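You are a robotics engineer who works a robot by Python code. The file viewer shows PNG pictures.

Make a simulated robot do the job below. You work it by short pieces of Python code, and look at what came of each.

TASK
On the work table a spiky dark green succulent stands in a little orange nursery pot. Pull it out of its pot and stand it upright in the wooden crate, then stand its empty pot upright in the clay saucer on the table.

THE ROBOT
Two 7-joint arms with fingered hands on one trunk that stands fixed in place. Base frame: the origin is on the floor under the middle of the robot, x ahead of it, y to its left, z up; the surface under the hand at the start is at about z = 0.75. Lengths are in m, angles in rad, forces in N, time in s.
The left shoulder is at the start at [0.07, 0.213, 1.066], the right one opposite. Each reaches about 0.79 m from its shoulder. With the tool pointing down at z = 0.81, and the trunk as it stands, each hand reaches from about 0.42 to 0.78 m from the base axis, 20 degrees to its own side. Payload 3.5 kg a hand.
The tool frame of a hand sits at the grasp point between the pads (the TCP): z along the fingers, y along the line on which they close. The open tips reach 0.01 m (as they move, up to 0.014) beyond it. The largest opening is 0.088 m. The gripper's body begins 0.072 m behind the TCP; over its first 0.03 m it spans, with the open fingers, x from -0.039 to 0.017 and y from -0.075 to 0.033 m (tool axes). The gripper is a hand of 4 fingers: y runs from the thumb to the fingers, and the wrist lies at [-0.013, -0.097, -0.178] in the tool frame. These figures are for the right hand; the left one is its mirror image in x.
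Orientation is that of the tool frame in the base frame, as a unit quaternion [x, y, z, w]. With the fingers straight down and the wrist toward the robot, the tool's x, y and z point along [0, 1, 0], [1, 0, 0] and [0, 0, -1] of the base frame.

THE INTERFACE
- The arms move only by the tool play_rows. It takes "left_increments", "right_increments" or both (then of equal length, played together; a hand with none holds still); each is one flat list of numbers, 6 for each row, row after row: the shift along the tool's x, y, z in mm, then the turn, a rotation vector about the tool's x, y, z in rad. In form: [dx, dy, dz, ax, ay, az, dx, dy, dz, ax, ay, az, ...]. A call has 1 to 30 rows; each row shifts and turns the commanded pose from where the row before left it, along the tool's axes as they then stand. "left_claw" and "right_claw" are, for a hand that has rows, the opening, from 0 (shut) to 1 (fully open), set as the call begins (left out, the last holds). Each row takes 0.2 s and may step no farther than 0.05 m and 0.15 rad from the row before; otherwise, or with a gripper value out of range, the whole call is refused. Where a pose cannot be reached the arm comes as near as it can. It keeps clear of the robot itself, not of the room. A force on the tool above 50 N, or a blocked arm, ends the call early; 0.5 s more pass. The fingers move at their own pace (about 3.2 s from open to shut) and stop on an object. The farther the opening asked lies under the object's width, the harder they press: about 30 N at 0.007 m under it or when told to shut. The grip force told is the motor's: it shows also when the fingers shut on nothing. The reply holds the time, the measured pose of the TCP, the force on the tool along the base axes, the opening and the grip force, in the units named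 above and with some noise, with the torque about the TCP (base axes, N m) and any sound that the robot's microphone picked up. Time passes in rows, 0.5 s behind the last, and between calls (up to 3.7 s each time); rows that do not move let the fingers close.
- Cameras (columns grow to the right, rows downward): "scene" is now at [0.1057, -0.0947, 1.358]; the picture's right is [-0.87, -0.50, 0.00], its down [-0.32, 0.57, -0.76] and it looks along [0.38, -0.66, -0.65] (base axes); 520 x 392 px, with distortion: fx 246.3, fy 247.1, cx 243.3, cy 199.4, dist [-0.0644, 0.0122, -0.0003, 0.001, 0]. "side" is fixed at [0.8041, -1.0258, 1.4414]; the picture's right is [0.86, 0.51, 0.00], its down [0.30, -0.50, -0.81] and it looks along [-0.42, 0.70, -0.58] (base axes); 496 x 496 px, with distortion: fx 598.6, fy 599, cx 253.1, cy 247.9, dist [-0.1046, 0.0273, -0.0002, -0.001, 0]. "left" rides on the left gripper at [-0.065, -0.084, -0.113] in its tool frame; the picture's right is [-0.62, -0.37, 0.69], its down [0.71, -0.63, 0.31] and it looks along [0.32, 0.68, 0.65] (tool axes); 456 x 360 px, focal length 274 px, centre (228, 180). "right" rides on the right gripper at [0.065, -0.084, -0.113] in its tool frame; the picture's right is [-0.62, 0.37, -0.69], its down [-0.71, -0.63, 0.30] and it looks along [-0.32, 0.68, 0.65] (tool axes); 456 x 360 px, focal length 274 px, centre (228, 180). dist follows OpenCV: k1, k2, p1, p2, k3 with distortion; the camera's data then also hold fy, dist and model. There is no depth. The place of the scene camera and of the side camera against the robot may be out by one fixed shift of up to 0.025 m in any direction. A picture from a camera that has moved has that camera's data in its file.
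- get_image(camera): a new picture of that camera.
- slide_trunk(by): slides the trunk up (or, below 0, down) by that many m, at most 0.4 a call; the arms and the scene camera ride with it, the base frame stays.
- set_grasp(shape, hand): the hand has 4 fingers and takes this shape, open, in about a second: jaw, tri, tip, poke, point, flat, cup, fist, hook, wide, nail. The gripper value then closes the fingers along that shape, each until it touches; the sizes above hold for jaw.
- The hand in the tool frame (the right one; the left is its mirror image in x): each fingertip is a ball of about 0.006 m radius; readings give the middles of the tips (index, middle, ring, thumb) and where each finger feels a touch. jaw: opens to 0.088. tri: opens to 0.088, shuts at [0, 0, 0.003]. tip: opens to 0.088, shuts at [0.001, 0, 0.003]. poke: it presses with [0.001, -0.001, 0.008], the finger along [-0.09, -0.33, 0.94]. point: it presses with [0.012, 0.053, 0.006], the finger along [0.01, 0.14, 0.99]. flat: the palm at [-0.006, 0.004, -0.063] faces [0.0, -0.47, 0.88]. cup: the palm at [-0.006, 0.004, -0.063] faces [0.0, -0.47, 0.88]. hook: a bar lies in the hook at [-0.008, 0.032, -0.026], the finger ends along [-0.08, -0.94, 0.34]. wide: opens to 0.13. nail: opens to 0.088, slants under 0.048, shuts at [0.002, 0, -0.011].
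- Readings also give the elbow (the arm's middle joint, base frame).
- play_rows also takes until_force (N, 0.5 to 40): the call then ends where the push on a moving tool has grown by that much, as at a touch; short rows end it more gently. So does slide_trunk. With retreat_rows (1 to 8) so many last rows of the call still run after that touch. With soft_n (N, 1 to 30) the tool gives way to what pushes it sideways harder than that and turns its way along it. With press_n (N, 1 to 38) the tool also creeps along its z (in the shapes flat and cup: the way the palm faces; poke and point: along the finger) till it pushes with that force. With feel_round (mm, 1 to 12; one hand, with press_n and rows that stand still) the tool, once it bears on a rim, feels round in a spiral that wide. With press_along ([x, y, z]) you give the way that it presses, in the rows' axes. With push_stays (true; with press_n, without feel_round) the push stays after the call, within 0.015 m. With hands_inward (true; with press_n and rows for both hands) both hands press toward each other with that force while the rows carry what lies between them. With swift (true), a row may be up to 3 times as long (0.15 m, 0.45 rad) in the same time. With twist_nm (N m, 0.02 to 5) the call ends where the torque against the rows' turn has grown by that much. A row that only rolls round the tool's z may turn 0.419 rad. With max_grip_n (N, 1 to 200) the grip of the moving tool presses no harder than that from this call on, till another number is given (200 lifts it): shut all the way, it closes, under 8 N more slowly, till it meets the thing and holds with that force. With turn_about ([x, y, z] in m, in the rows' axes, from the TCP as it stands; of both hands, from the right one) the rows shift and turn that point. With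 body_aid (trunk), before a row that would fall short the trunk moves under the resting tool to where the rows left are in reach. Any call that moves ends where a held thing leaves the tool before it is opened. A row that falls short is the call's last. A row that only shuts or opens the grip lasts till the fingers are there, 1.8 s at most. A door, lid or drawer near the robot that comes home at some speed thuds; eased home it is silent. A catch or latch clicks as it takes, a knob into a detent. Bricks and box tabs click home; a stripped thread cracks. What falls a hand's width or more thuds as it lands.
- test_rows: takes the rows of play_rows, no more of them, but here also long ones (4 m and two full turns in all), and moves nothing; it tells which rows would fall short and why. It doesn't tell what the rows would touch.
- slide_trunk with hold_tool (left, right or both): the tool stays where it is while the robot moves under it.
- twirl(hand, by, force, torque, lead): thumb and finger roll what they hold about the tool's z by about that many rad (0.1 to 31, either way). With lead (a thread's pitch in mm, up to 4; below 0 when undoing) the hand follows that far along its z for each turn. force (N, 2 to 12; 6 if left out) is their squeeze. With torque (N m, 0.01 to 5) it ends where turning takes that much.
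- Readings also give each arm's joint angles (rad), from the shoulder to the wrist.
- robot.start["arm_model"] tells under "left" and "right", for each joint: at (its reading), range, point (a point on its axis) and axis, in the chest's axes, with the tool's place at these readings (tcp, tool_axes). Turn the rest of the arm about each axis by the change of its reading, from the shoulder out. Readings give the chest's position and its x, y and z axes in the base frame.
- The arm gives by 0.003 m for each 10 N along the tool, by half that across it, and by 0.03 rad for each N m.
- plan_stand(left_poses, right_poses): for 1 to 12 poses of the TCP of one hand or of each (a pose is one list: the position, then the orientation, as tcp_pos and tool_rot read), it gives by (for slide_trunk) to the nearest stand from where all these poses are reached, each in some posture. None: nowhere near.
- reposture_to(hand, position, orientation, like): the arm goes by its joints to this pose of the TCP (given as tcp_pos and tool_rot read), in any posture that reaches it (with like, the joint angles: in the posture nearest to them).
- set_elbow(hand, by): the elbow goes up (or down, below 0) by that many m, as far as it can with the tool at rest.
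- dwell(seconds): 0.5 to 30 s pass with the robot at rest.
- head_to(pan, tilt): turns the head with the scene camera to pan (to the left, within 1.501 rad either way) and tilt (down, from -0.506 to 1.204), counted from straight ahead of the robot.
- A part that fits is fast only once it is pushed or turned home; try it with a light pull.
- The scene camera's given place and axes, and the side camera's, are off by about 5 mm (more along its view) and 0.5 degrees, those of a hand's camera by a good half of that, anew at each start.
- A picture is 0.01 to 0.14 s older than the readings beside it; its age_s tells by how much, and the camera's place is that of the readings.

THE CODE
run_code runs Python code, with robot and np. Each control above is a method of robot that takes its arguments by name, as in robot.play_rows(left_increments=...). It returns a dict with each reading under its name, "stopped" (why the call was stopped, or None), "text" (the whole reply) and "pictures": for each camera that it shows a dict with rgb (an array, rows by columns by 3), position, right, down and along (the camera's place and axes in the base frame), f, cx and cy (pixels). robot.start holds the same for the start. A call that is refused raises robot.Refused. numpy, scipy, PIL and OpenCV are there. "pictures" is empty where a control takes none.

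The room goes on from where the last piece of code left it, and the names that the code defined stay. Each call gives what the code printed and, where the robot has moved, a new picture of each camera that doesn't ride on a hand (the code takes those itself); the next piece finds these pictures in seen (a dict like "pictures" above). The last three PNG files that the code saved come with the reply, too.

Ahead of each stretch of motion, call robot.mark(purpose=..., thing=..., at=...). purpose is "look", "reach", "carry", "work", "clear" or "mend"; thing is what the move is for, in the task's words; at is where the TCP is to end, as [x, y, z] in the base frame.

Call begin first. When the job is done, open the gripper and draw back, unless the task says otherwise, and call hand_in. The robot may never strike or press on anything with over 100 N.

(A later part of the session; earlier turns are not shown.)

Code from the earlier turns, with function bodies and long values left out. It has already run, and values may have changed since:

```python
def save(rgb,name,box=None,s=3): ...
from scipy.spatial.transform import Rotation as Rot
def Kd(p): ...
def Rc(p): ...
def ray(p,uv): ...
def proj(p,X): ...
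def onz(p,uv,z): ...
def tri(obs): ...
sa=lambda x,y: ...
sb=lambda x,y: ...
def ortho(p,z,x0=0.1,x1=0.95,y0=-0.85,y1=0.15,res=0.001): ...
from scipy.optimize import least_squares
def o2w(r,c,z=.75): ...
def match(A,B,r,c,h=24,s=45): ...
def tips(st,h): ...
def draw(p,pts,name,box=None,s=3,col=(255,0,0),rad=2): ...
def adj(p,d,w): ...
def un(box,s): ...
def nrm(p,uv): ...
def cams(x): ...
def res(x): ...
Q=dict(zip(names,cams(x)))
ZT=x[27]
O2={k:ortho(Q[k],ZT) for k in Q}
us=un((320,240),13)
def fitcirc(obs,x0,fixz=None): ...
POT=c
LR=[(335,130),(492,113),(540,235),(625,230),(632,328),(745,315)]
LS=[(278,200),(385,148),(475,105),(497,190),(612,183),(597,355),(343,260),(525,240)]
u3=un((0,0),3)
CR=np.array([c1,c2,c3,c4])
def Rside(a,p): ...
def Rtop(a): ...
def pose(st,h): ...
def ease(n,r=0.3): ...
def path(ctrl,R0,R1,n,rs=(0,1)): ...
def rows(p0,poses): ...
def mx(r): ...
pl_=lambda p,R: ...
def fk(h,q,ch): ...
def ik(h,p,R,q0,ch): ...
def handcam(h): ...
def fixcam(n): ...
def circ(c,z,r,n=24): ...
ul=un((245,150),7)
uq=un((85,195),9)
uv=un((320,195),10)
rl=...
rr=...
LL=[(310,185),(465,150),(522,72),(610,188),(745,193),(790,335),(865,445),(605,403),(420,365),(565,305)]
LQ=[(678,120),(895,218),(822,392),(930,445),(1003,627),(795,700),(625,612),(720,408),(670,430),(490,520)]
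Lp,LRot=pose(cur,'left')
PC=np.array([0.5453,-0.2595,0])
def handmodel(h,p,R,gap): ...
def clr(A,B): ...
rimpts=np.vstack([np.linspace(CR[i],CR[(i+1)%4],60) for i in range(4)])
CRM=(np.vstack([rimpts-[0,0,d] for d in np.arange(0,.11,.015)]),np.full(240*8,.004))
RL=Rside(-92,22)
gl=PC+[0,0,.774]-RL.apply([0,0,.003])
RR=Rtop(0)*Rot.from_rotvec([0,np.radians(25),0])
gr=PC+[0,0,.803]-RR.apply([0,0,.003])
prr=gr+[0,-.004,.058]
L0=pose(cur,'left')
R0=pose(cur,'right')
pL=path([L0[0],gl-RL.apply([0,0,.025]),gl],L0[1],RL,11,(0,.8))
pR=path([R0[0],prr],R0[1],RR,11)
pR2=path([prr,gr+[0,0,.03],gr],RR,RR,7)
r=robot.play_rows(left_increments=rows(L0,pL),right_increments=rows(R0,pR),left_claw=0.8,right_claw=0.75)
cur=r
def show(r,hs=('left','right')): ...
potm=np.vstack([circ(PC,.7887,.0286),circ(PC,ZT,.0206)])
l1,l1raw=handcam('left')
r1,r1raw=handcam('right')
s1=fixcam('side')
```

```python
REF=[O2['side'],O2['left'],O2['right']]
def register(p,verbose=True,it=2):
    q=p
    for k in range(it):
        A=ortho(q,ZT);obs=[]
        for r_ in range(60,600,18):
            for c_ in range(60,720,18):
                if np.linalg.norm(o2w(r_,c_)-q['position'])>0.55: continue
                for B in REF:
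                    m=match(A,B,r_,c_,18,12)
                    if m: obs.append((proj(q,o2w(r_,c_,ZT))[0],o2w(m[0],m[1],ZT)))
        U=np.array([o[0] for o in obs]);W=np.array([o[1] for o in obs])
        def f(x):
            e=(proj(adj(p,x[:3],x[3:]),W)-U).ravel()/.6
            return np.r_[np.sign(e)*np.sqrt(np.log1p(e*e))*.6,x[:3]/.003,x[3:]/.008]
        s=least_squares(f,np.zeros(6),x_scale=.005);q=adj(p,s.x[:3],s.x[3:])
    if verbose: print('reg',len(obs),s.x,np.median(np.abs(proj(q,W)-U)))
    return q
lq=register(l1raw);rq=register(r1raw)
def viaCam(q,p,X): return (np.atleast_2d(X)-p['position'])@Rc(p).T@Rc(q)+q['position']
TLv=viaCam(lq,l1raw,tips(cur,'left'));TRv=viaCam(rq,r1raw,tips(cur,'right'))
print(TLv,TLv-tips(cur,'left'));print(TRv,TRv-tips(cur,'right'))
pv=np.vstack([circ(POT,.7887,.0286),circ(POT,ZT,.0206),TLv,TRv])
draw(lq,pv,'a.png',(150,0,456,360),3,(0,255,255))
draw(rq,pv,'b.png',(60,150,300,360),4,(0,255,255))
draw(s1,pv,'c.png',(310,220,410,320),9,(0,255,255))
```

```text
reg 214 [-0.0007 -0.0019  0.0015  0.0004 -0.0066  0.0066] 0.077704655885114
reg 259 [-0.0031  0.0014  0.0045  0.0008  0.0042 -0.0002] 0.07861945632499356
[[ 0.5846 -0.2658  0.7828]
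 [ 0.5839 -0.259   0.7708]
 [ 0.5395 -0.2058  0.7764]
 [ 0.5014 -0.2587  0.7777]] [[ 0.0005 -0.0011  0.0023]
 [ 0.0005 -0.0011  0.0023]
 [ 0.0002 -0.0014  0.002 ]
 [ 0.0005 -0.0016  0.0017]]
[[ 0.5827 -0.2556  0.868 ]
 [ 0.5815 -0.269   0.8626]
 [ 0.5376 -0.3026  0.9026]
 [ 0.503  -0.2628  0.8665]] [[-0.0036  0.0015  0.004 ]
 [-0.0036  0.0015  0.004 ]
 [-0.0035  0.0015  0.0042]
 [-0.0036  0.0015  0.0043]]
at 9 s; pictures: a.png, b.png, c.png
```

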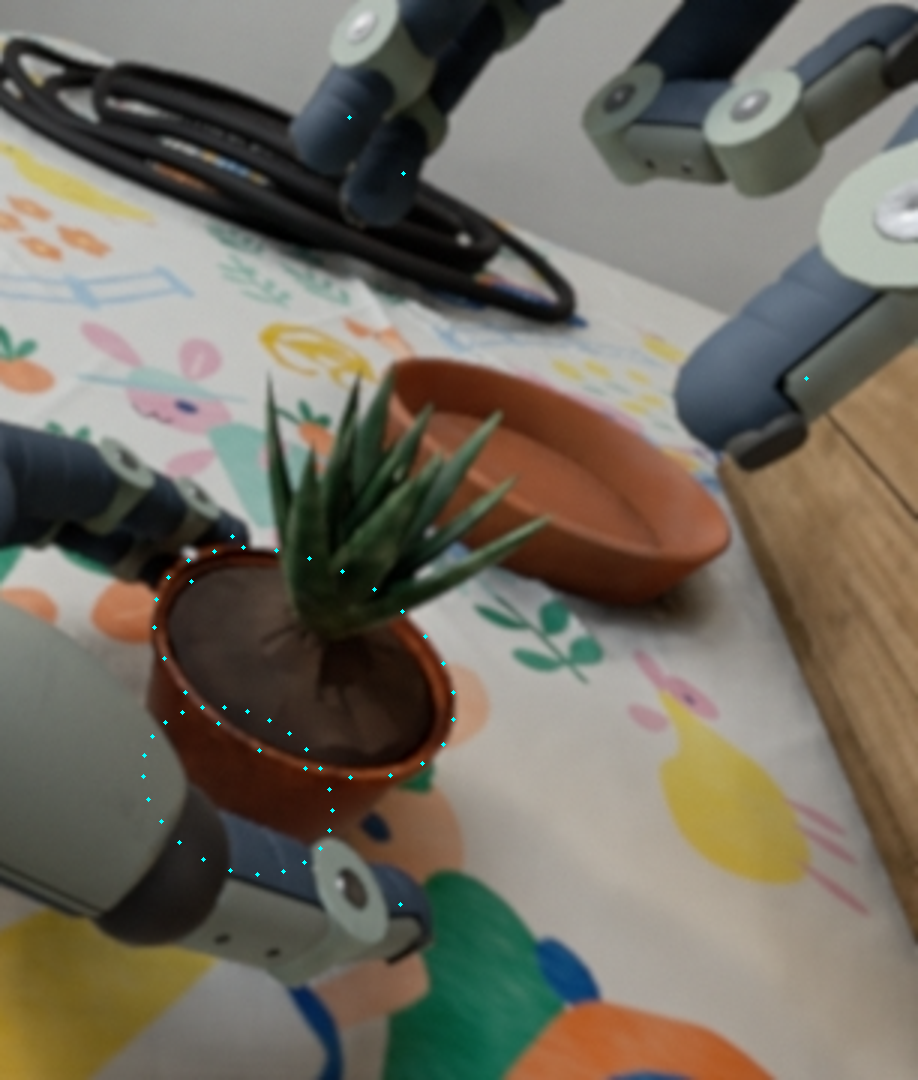

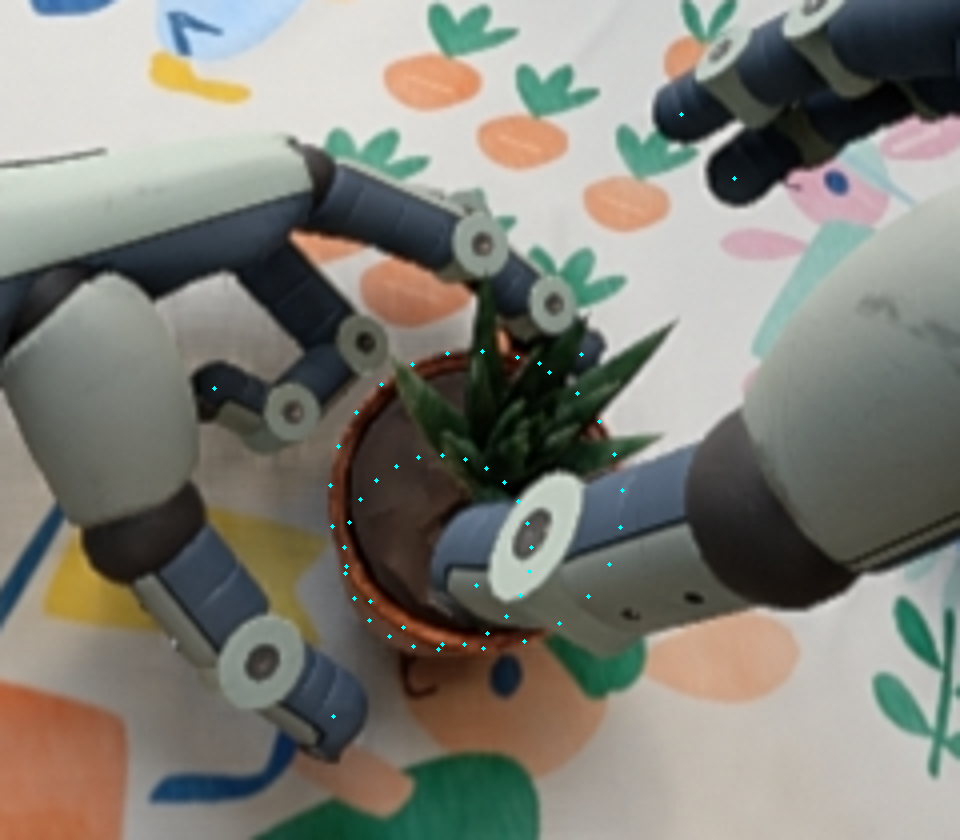

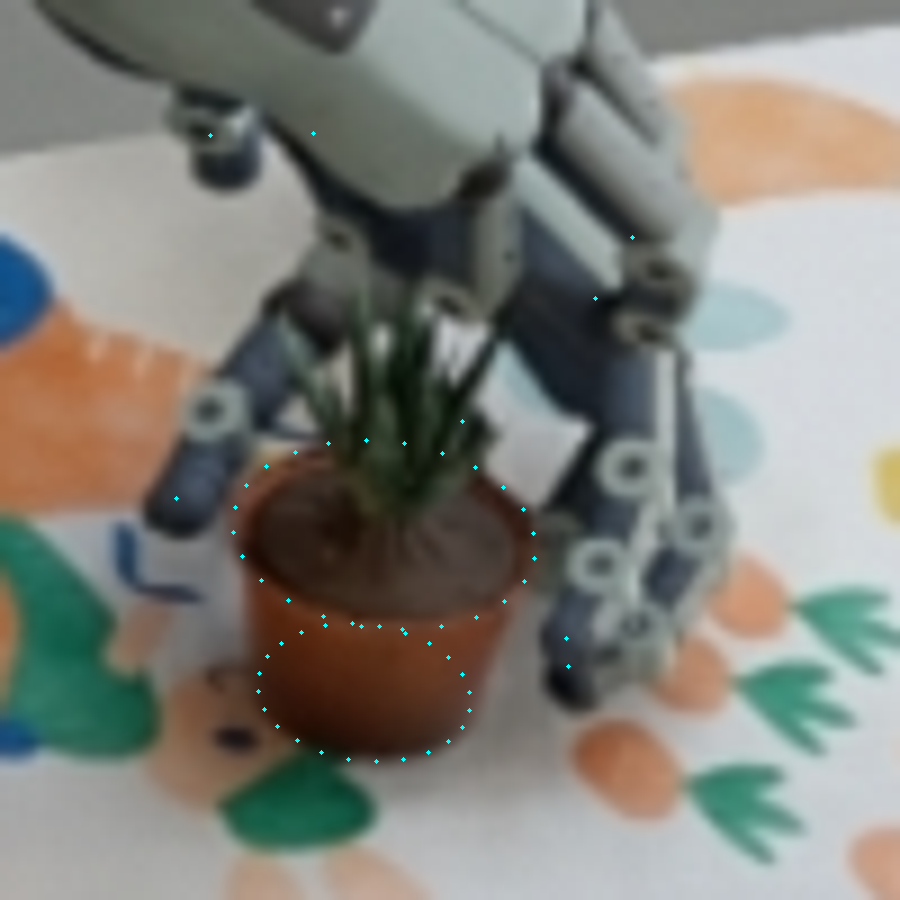

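```python
va=un((150,0),3);vb=un((60,150),4);vc=un((310,220),9)
T=tips(cur,'right')
for i,a,b in [(0,(330,132),(681,114)),(1,(380,187),(738,175))]:
    X,e=tri([(lq,va(*a)),(rq,vb(*b))]);print('R',i,X,X-T[i],e)
X,e=tri([(lq,va(735,395)),(rq,proj(r1raw,T[3])[0]),(s1,vc(226,160))]);print('R thumb',X,X-T[3],e)
T=tips(cur,'left')
X,e=tri([(lq,va(395,905)),(rq,vb(330,715)),(s1,vc(180,505))]);print('L thumb',X,X-T[3],e)
print(POT)
for nm,a,b in [('rosette bottom',(330,632),(440,615)),('soil at stem',(310,650),(405,650))]:
    print(nm,*tri([(lq,va(*a)),(s1,vc(397,520))]))
for z in [.787,.792,.797,.802,.807,.812]: print(z,(proj(lq,[POT[0],POT[1],z])[0]-[150,0])*3,(proj(s1,[POT[0],POT[1],z])[0]-[310,220])*9)
draw(lq,np.vstack([circ(POT,.797,.008),circ(POT,.803,.011),circ(POT,.81,.015)]),'a.png',(190,110,340,270),7,(0,255,255))
```

```text
R 0 [ 0.586  -0.2557  0.8647] [-0.0003  0.0015  0.0007] [0.0002, 0.0002]
R 1 [ 0.5865 -0.2696  0.8586] [0.0014 0.0009 0.0001] [0.0003, 0.0003]
R thumb [ 0.5062 -0.2625  0.8616] [-0.0004  0.0018 -0.0005] [0.0013, 0.0017, 0.0003]
L thumb [ 0.5019 -0.2585  0.7763] [ 0.0011 -0.0014  0.0003] [0.0004, 0.0004, 0.0004]
[ 0.545  -0.2612  0.7887  0.0286]
rosette bottom [ 0.5461 -0.2633  0.793 ] [0.002, 0.002]
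soil at stem [ 0.5449 -0.2596  0.79  ] [0.0019, 0.0019]
0.787 [302.9671 651.9066] [378.5278 535.5908]
0.792 [312.8572 632.0687] [381.0881 515.0149]
0.797 [323.1162 611.491 ] [383.6604 494.3183]
0.802 [333.7652 590.1313] [386.2447 473.5   ]
0.807 [344.8266 567.944 ] [388.8411 452.5592]
0.812 [356.3251 544.8802] [391.4497 431.495 ]
at 9 s; pictures: a.png
```

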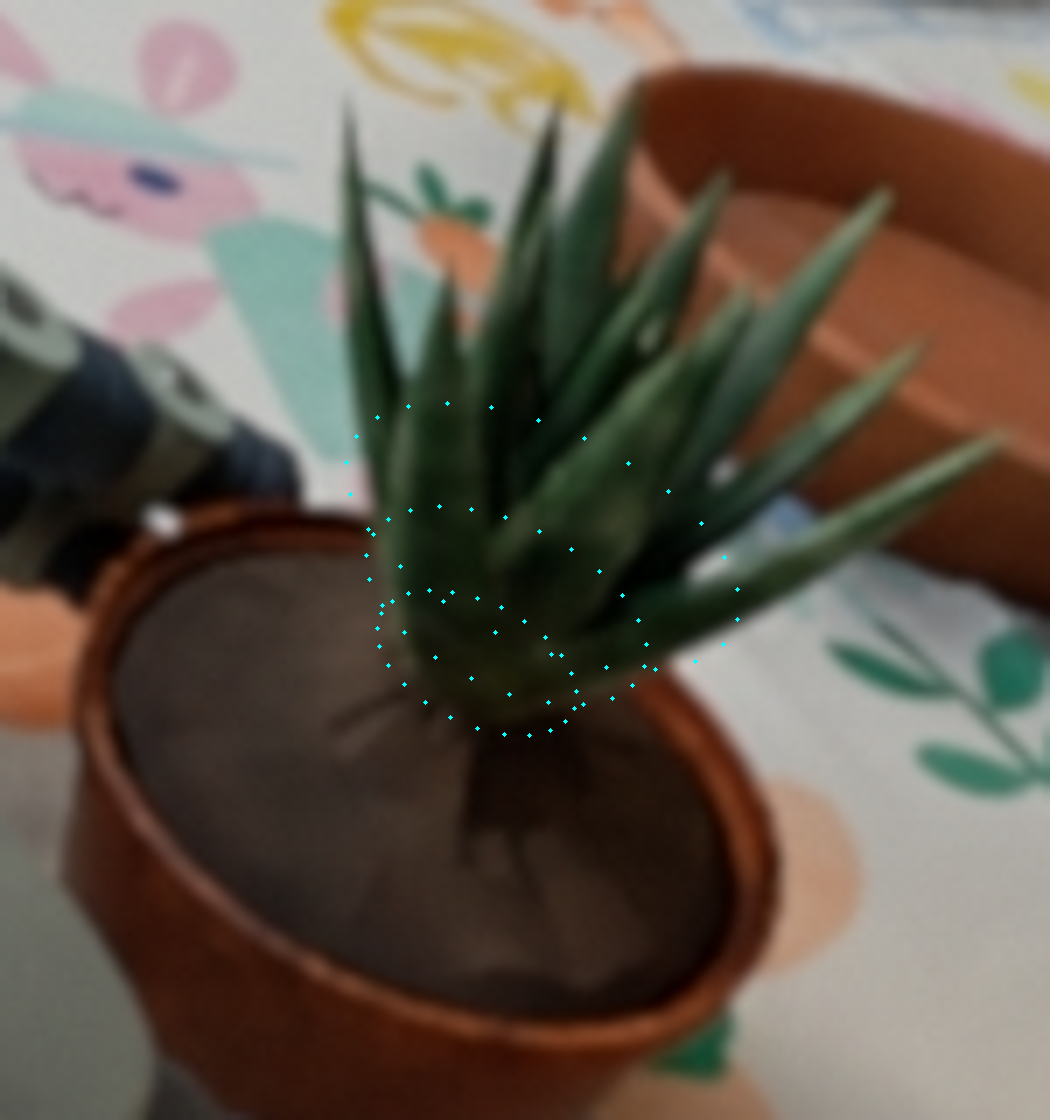

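```python
def rel(R,d,n,z=0):
    s=np.diff(np.r_[0,ease(n)]);v=R.inv().apply(d)*1000
    return [float(x) for k in s for x in list(v*k)+[0,0,0]]+[0.]*(6*z)
robot.mark(purpose='reach',thing='orange nursery pot',at=[0.5444,-0.2575,0.7758])
r=robot.play_rows(left_increments=rel(RL,[.0015,-.001,-.0005],2,4),left_claw=0.0,max_grip_n=10)
show(r,('left',))
PR=np.array([0.545,-0.2625,0])
gr=PR+[0,0,.803]-RR.apply([0,0,.003])
R0=pose(r,'right');R0=((R0[0]+pose(cur,'right')[0])/2,R0[1])
robot.mark(purpose='reach',thing='succulent',at=[float(v) for v in gr])
r=robot.play_rows(right_increments=rows(R0,path([R0[0],gr+[0,0,.03],gr],R0[1],RR,8)),until_force=5)
show(r);cur=r;print(gr)
l1,l1raw=handcam('left');r1,r1raw=handcam('right');s1=fixcam('side')
draw(l1,[],'a.png',None,2.5);draw(r1,[],'b.png',None,2.5);draw(s1,[],'c.png',(220,130,420,330),5)
```

```text
stopped None t 11.2
  left_tcp_pos: [0.5458, -0.2578, 0.7756]
  left_tool_rot: [0.598, 0.575, -0.4, 0.39]
  left_contact_force: [-0.3, 0.0, 0.2]
  left_mean force: [0.19, -0.03, -0.22]
  left_wrist_torque: [0.01, -0.01, 0.02]
  left_finger_gap: 0.0455
  left_finger_force: 9.9
  left_fingertips: [[-0.0074, 0.0306, 0.0037], [0.0069, 0.0285, 0.0038], [0.0212, -0.005, -0.054], [-0.0002, -0.0275, 0.0031]]
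  left_touch: [[-0.007, 0.0272, 0.0027], [0.0071, 0.0251, 0.0029], -, [-0.0008, -0.0244, 0.0029]]
  left_elbow: [0.3482, 0.1393, 0.995]
  chest position: [0.0046, -0.0016, 1.0661]
stopped None t 14.0
  left_tcp_pos: [0.5458, -0.2579, 0.7757]
  left_tool_rot: [0.598, 0.575, -0.4, 0.39]
  left_contact_force: [-0.3, 0.2, 0.4]
  left_wrist_torque: [0.02, -0.01, 0.0]
  left_finger_gap: 0.045
  left_finger_force: 10.0
  left_fingertips: [[-0.0074, 0.0306, 0.0037], [0.0069, 0.0285, 0.0038], [0.0216, -0.0036, -0.0551], [-0.0002, -0.0275, 0.0031]]
  left_touch: [[-0.0077, 0.0265, 0.0026], [0.0065, 0.0246, 0.0029], -, [-0.0009, -0.0241, 0.0035]]
  left_elbow: [0.3482, 0.1393, 0.995]
  right_tcp_pos: [0.5428, -0.2619, 0.8065]
  right_tool_rot: [0.692, 0.688, 0.153, -0.153]
  right_contact_force: [-0.5, 0.7, 0.9]
  right_wrist_torque: [0.02, 0.02, -0.01]
  right_finger_gap: 0.0671
  right_finger_force: 0.1
  right_fingertips: [[0.0071, 0.0393, 0.0037], [-0.0073, 0.0381, 0.003], [-0.0209, -0.006, -0.0472], [-0.0001, -0.0404, 0.0025]]
  right_elbow: [0.3283, -0.2714, 1.2022]
  chest position: [0.0047, -0.0017, 1.0661]
[ 0.545  -0.2638  0.8057]
at 14 s; pictures: scene, side, a.png, b.png, c.png
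```

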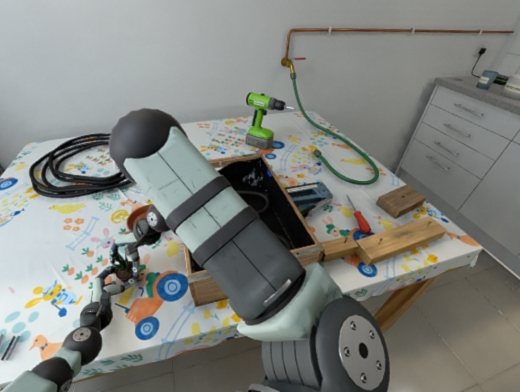

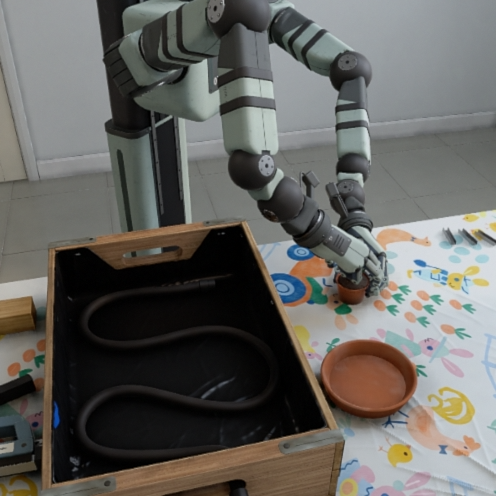

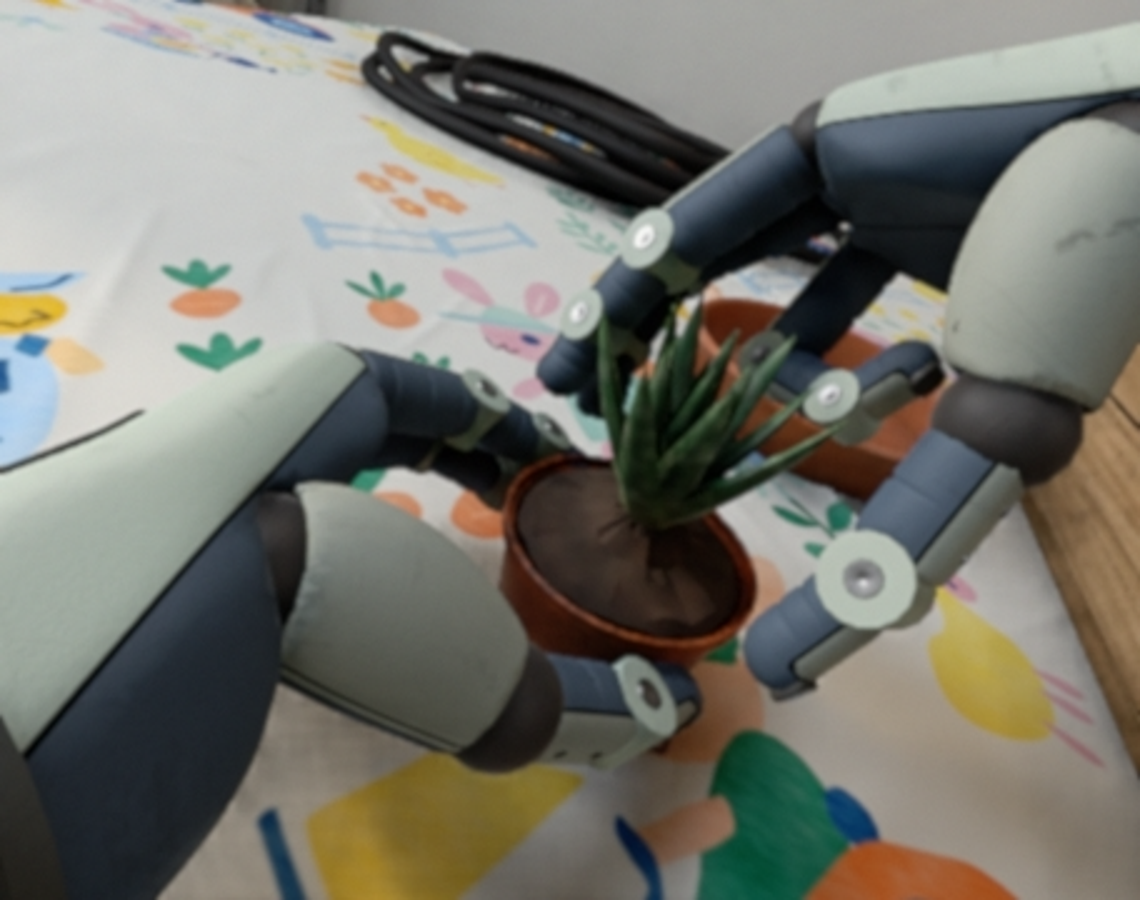

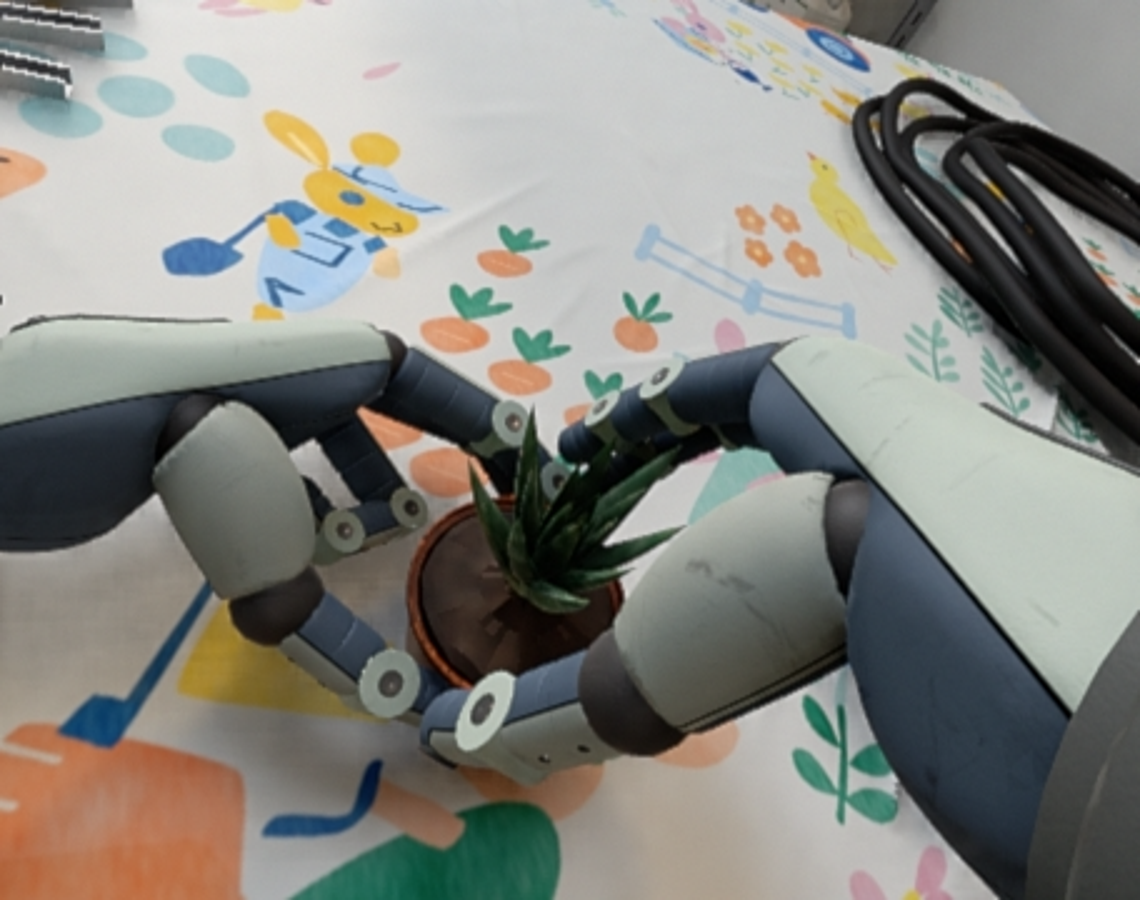

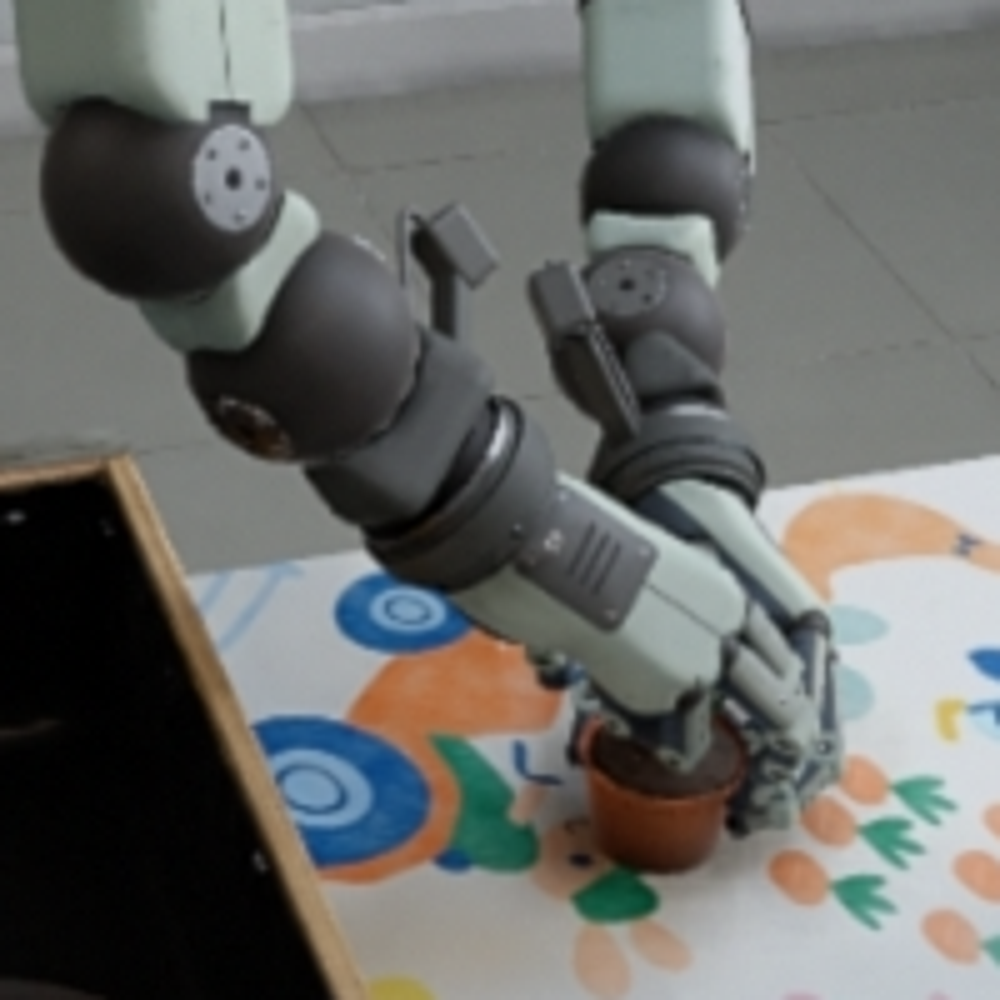

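```python
r=robot.play_rows(right_increments=rel(RR,[.0017,-.0012,-.0005],2,9),right_claw=0.0,max_grip_n=9)
show(r);cur=r
l1,l1raw=handcam('left');r1,r1raw=handcam('right');s1=fixcam('side')
draw(l1,[],'a.png',(150,50,420,320),4);draw(r1,[],'b.png',(120,120,340,320),4);draw(s1,[],'c.png',(300,210,410,320),7)
r_grip=r1raw;l_grip=l1raw;st_grip=r
```

```text
stopped None t 16.7
  left_tcp_pos: [0.5443, -0.2578, 0.775]
  left_tool_rot: [0.599, 0.575, -0.401, 0.388]
  left_contact_force: [-3.2, 1.2, -0.6]
  left_mean force: [-0.82, 0.37, -0.12]
  left_wrist_torque: [-0.03, 0.0, -0.07]
  left_finger_gap: 0.045
  left_finger_force: 9.8
  left_fingertips: [[-0.0073, 0.0299, 0.0047], [0.0061, 0.028, 0.0026], [0.0216, -0.0036, -0.0551], [0.0004, -0.029, 0.0025]]
  left_touch: [[-0.0073, 0.0262, 0.003], [0.0073, 0.025, 0.0028], -, [-0.0007, -0.0255, 0.0033]]
  left_elbow: [0.348, 0.1418, 0.9934]
  right_tcp_pos: [0.5461, -0.265, 0.8069]
  right_tool_rot: [0.692, 0.689, 0.155, -0.15]
  right_contact_force: [4.5, -2.4, 3.2]
  right_mean force: [1.37, -0.56, 1.26]
  right_wrist_torque: [-0.01, -0.17, 0.0]
  right_finger_gap: 0.0137
  right_finger_force: 7.9
  right_fingertips: [[0.0067, 0.0154, 0.0035], [-0.0063, 0.0089, 0.0061], [-0.0209, -0.006, -0.0472], [0.0, -0.0186, 0.0027]]
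  right_touch: [-, [-0.0088, 0.0074, 0.0108], -, [0.0035, -0.0219, -0.0201]]
  right_elbow: [0.3267, -0.2716, 1.2043]
  chest position: [0.0043, -0.0015, 1.0662]
at 17 s; pictures: scene, side, a.png, b.png, c.png
```

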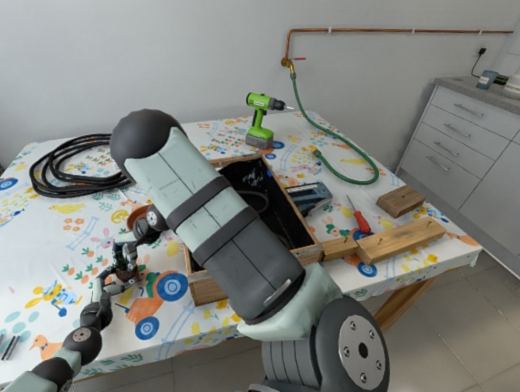

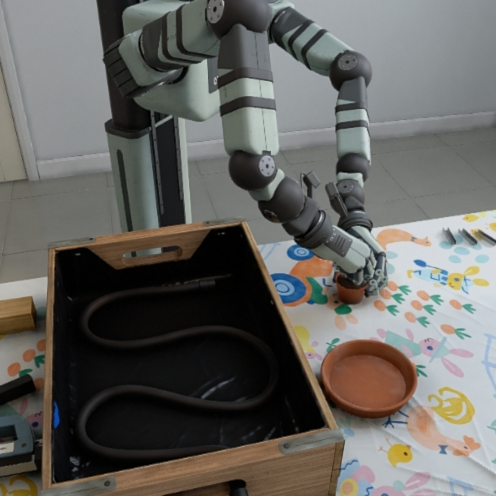

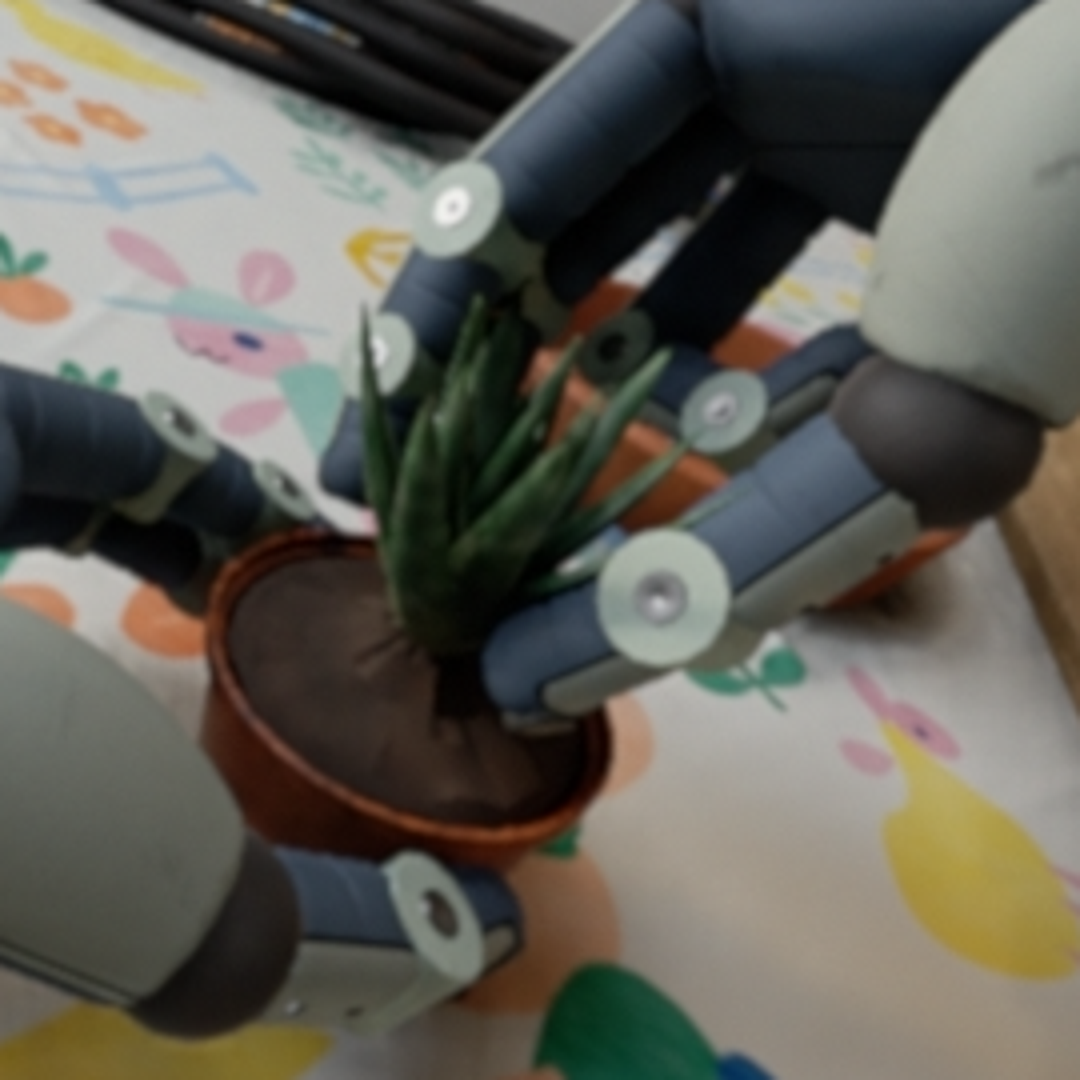

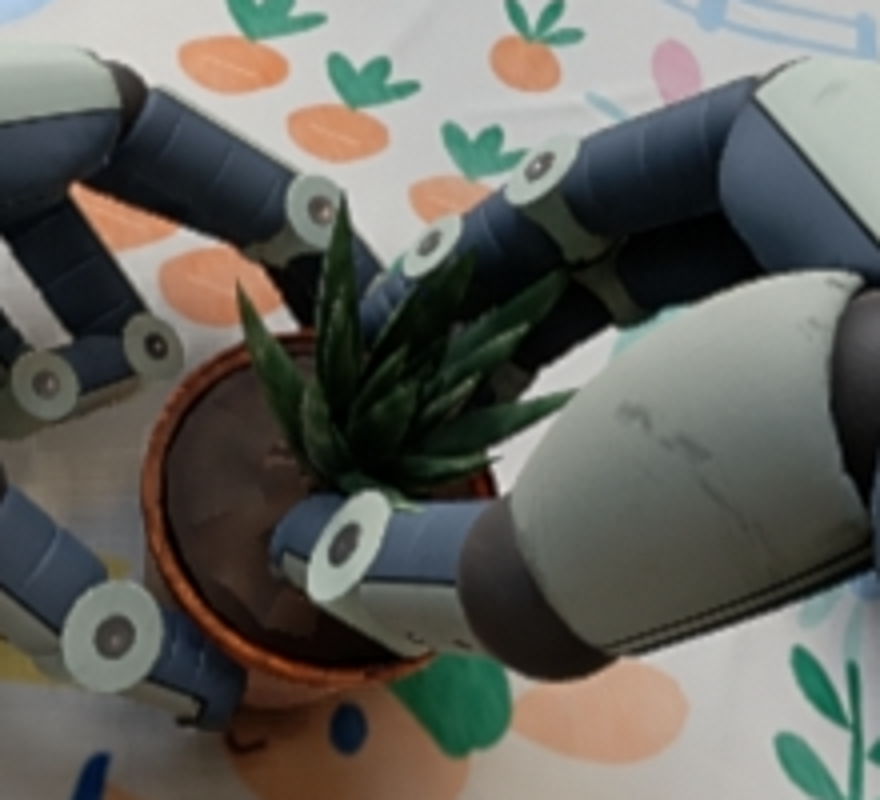

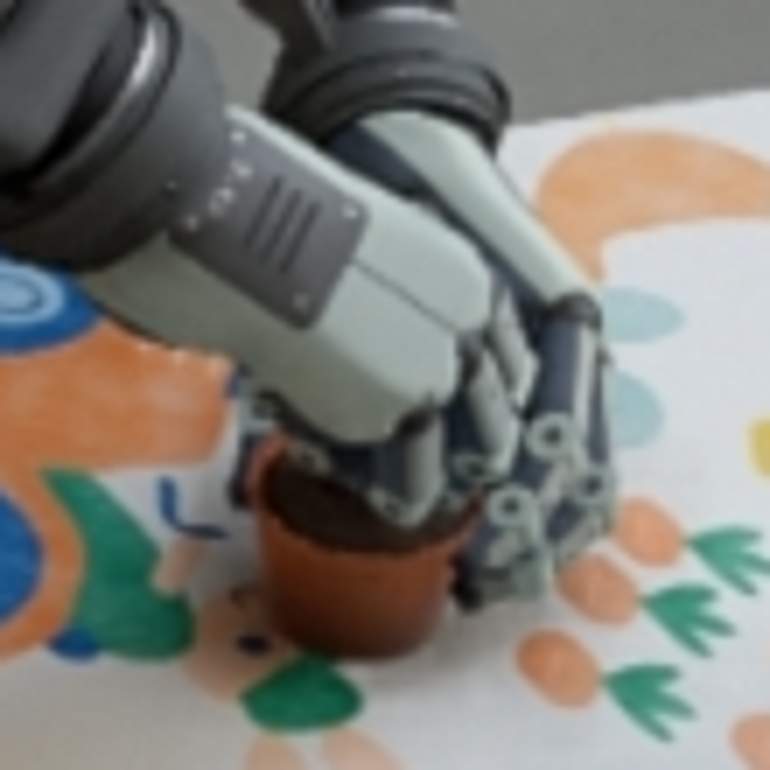

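```python
robot.mark(purpose='work',thing='succulent',at=[0.545,-0.265,0.86])
r=robot.play_rows(right_increments=rel(RR,[.0003,0,.004],4,3),right_claw=0.0,max_grip_n=9,until_force=10)
show(r);cur=r
l1,l1raw=handcam('left');r1,r1raw=handcam('right');s1=fixcam('side')
draw(l1,[],'a.png',(150,50,420,320),4);draw(r1,[],'b.png',(120,120,340,320),4);draw(s1,[],'c.png',(300,210,410,320),7)
```

```text
stopped None t 18.2
  left_tcp_pos: [0.5452, -0.2574, 0.775]
  left_tool_rot: [0.599, 0.575, -0.401, 0.388]
  left_contact_force: [-2.0, 1.5, 0.9]
  left_mean force: [-2.02, 1.56, 0.09]
  left_wrist_torque: [-0.02, 0.06, 0.0]
  left_finger_gap: 0.0448
  left_finger_force: 9.5
  left_fingertips: [[-0.0073, 0.0299, 0.0047], [0.0061, 0.028, 0.0026], [0.0216, -0.0036, -0.0551], [0.0004, -0.029, 0.0025]]
  left_touch: [[-0.0083, 0.0254, 0.0026], [0.007, 0.0236, 0.0025], -, [-0.0012, -0.0252, 0.0027]]
  left_elbow: [0.348, 0.1418, 0.9934]
  right_tcp_pos: [0.5465, -0.2642, 0.8086]
  right_tool_rot: [0.693, 0.688, 0.152, -0.152]
  right_contact_force: [2.5, -1.9, -1.3]
  right_mean force: [2.03, -1.43, -0.72]
  right_wrist_torque: [-0.05, -0.1, -0.01]
  right_finger_gap: 0.0144
  right_finger_force: 8.8
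  right_fingertips: [[0.0068, 0.0133, 0.0034], [-0.0073, 0.0093, 0.0036], [-0.0205, -0.0035, -0.0551], [0.0001, -0.0157, 0.0019]]
  right_touch: [[0.0063, 0.0116, -0.0012], [-0.0071, 0.0074, 0.0076], -, [0.0029, -0.0181, -0.0158]]
  right_elbow: [0.3249, -0.2704, 1.2032]
  chest position: [0.0048, -0.0017, 1.0661]
at 18 s; pictures: scene, side, a.png, b.png, c.png
```

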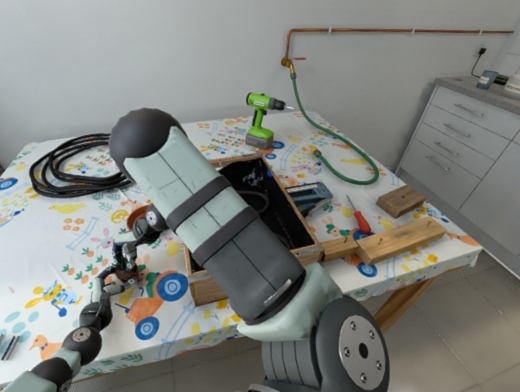

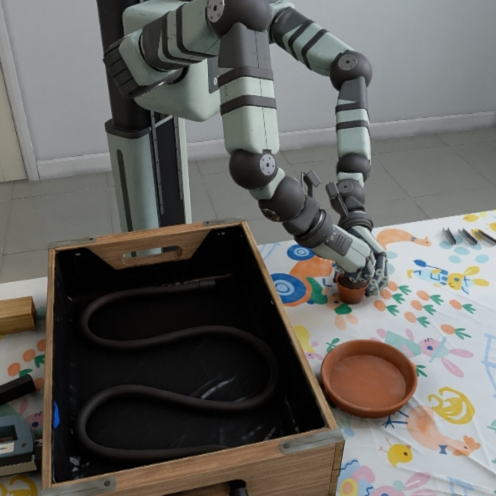

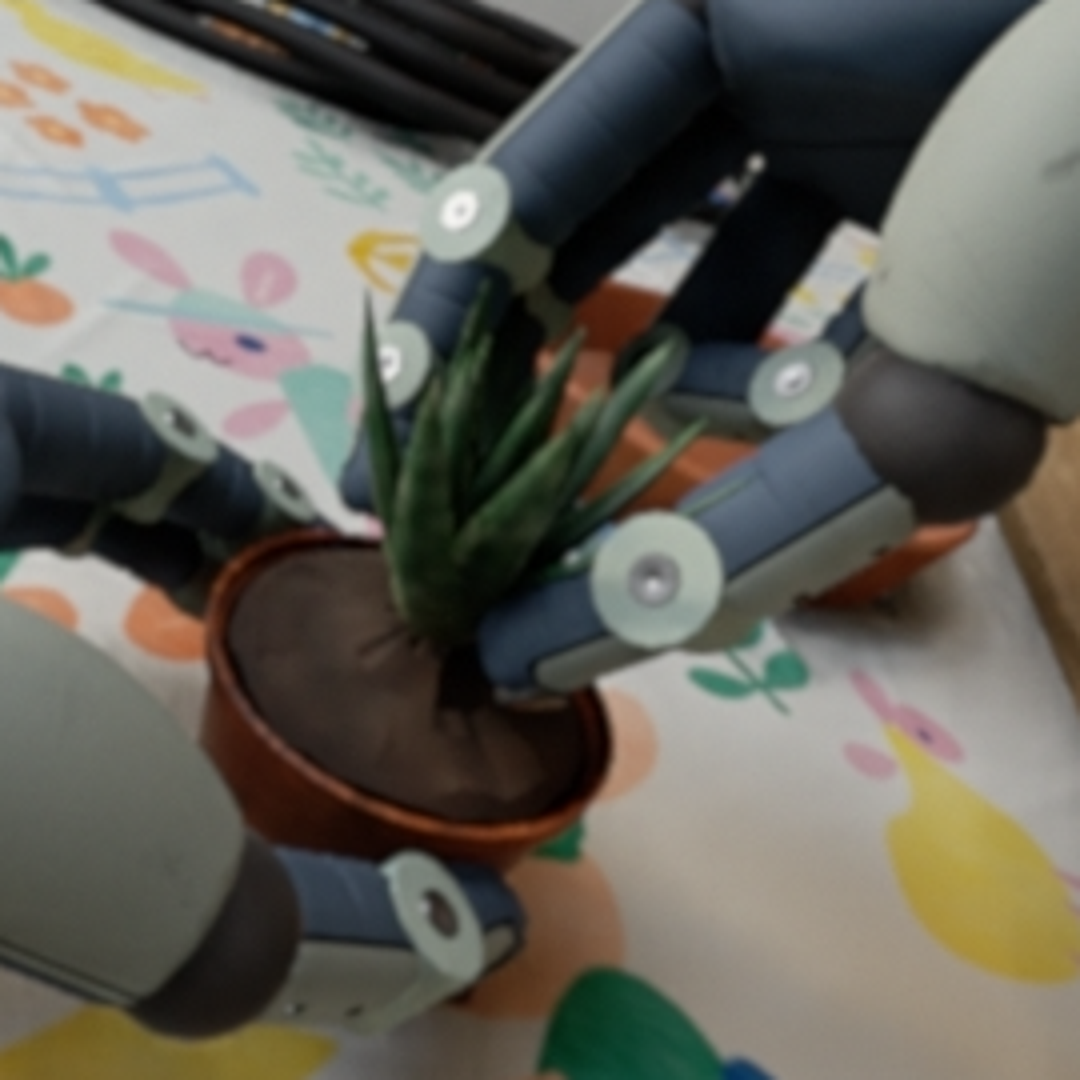

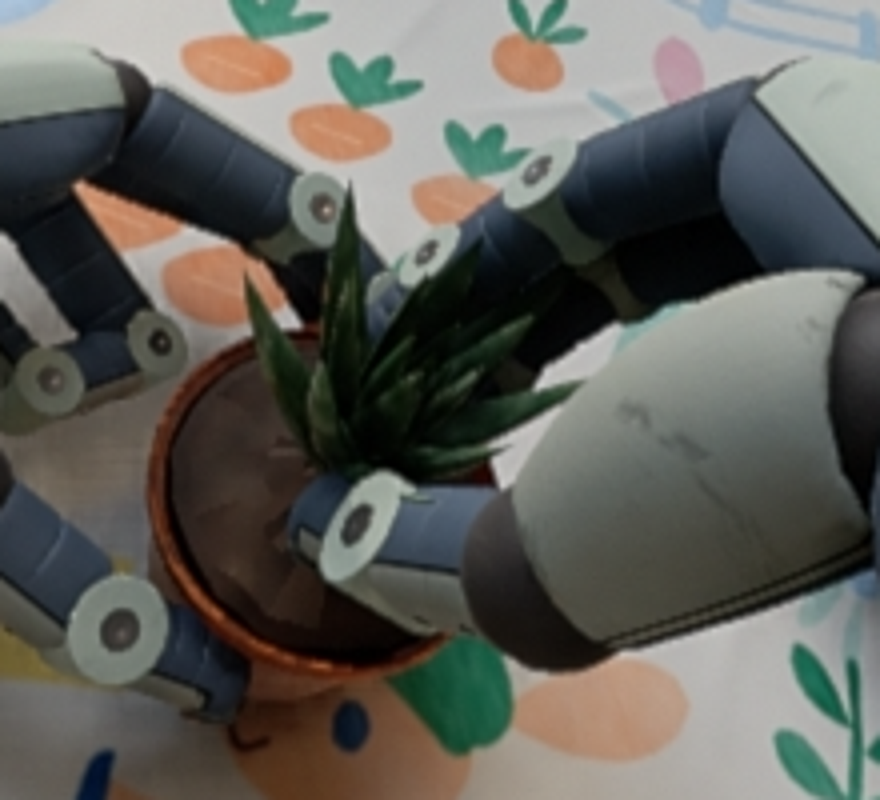

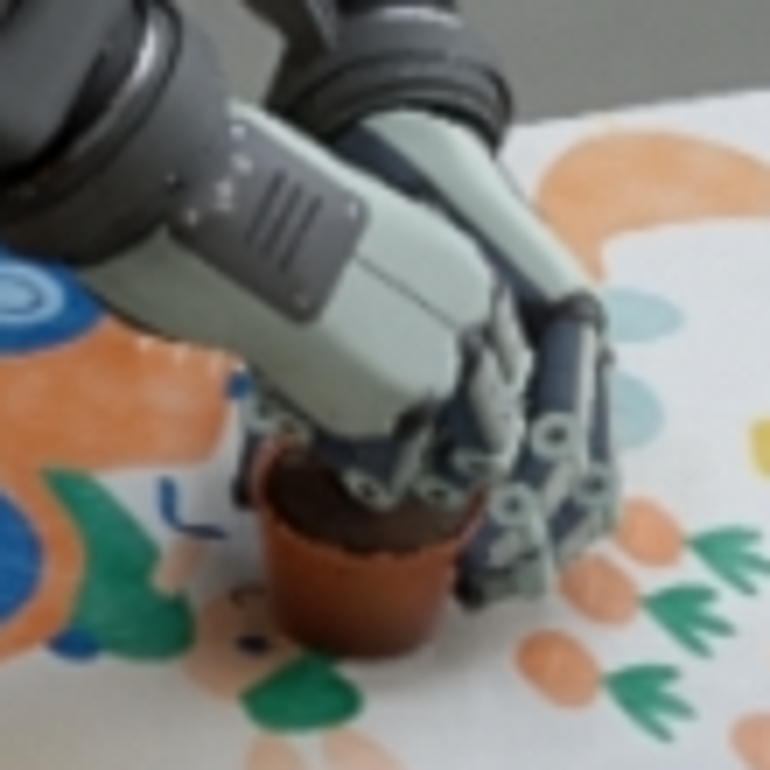

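```python
r=robot.play_rows(right_increments=rel(RR,[.001,-.0007,.022],8),until_force=10)
show(r);cur=r
l1,l1raw=handcam('left');r1,r1raw=handcam('right');s1=fixcam('side')
draw(l1,[],'a.png',(150,50,420,320),4);draw(r1,[],'b.png',(120,120,340,320),4);draw(s1,[],'c.png',(300,210,410,320),7)
```

```text
stopped None t 20.3
  left_tcp_pos: [0.5454, -0.2579, 0.7751]
  left_tool_rot: [0.598, 0.576, -0.4, 0.389]
  left_contact_force: [-0.2, -0.7, 0.2]
  left_wrist_torque: [0.02, -0.02, 0.03]
  left_finger_gap: 0.0448
  left_finger_force: 10.1
  left_fingertips: [[-0.0073, 0.0299, 0.0047], [0.0073, 0.0276, 0.0029], [0.0216, -0.0036, -0.0551], [0.0004, -0.029, 0.0025]]
  left_touch: [[-0.0079, 0.0267, 0.0024], [0.0062, 0.0246, 0.002], -, [-0.0008, -0.0248, 0.0025]]
  left_elbow: [0.3459, 0.1381, 0.9941]
  right_tcp_pos: [0.5475, -0.2659, 0.8313]
  right_tool_rot: [0.692, 0.689, 0.153, -0.153]
  right_contact_force: [-0.1, -0.6, -0.3]
  right_wrist_torque: [0.02, 0.03, -0.01]
  right_finger_gap: 0.0146
  right_finger_force: 9.7
  right_fingertips: [[0.0066, 0.0117, 0.003], [-0.0073, 0.0087, 0.0047], [-0.0211, -0.0031, -0.0544], [0.0008, -0.015, 0.0015]]
  right_touch: [[0.0065, 0.01, -0.0015], [-0.0059, 0.0067, 0.0044], -, [0.0012, -0.0118, 0.0007]]
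  right_elbow: [0.3176, -0.2655, 1.2155]
  chest position: [0.0047, -0.0016, 1.0661]
at 20 s; pictures: scene, side, a.png, b.png, c.png
```

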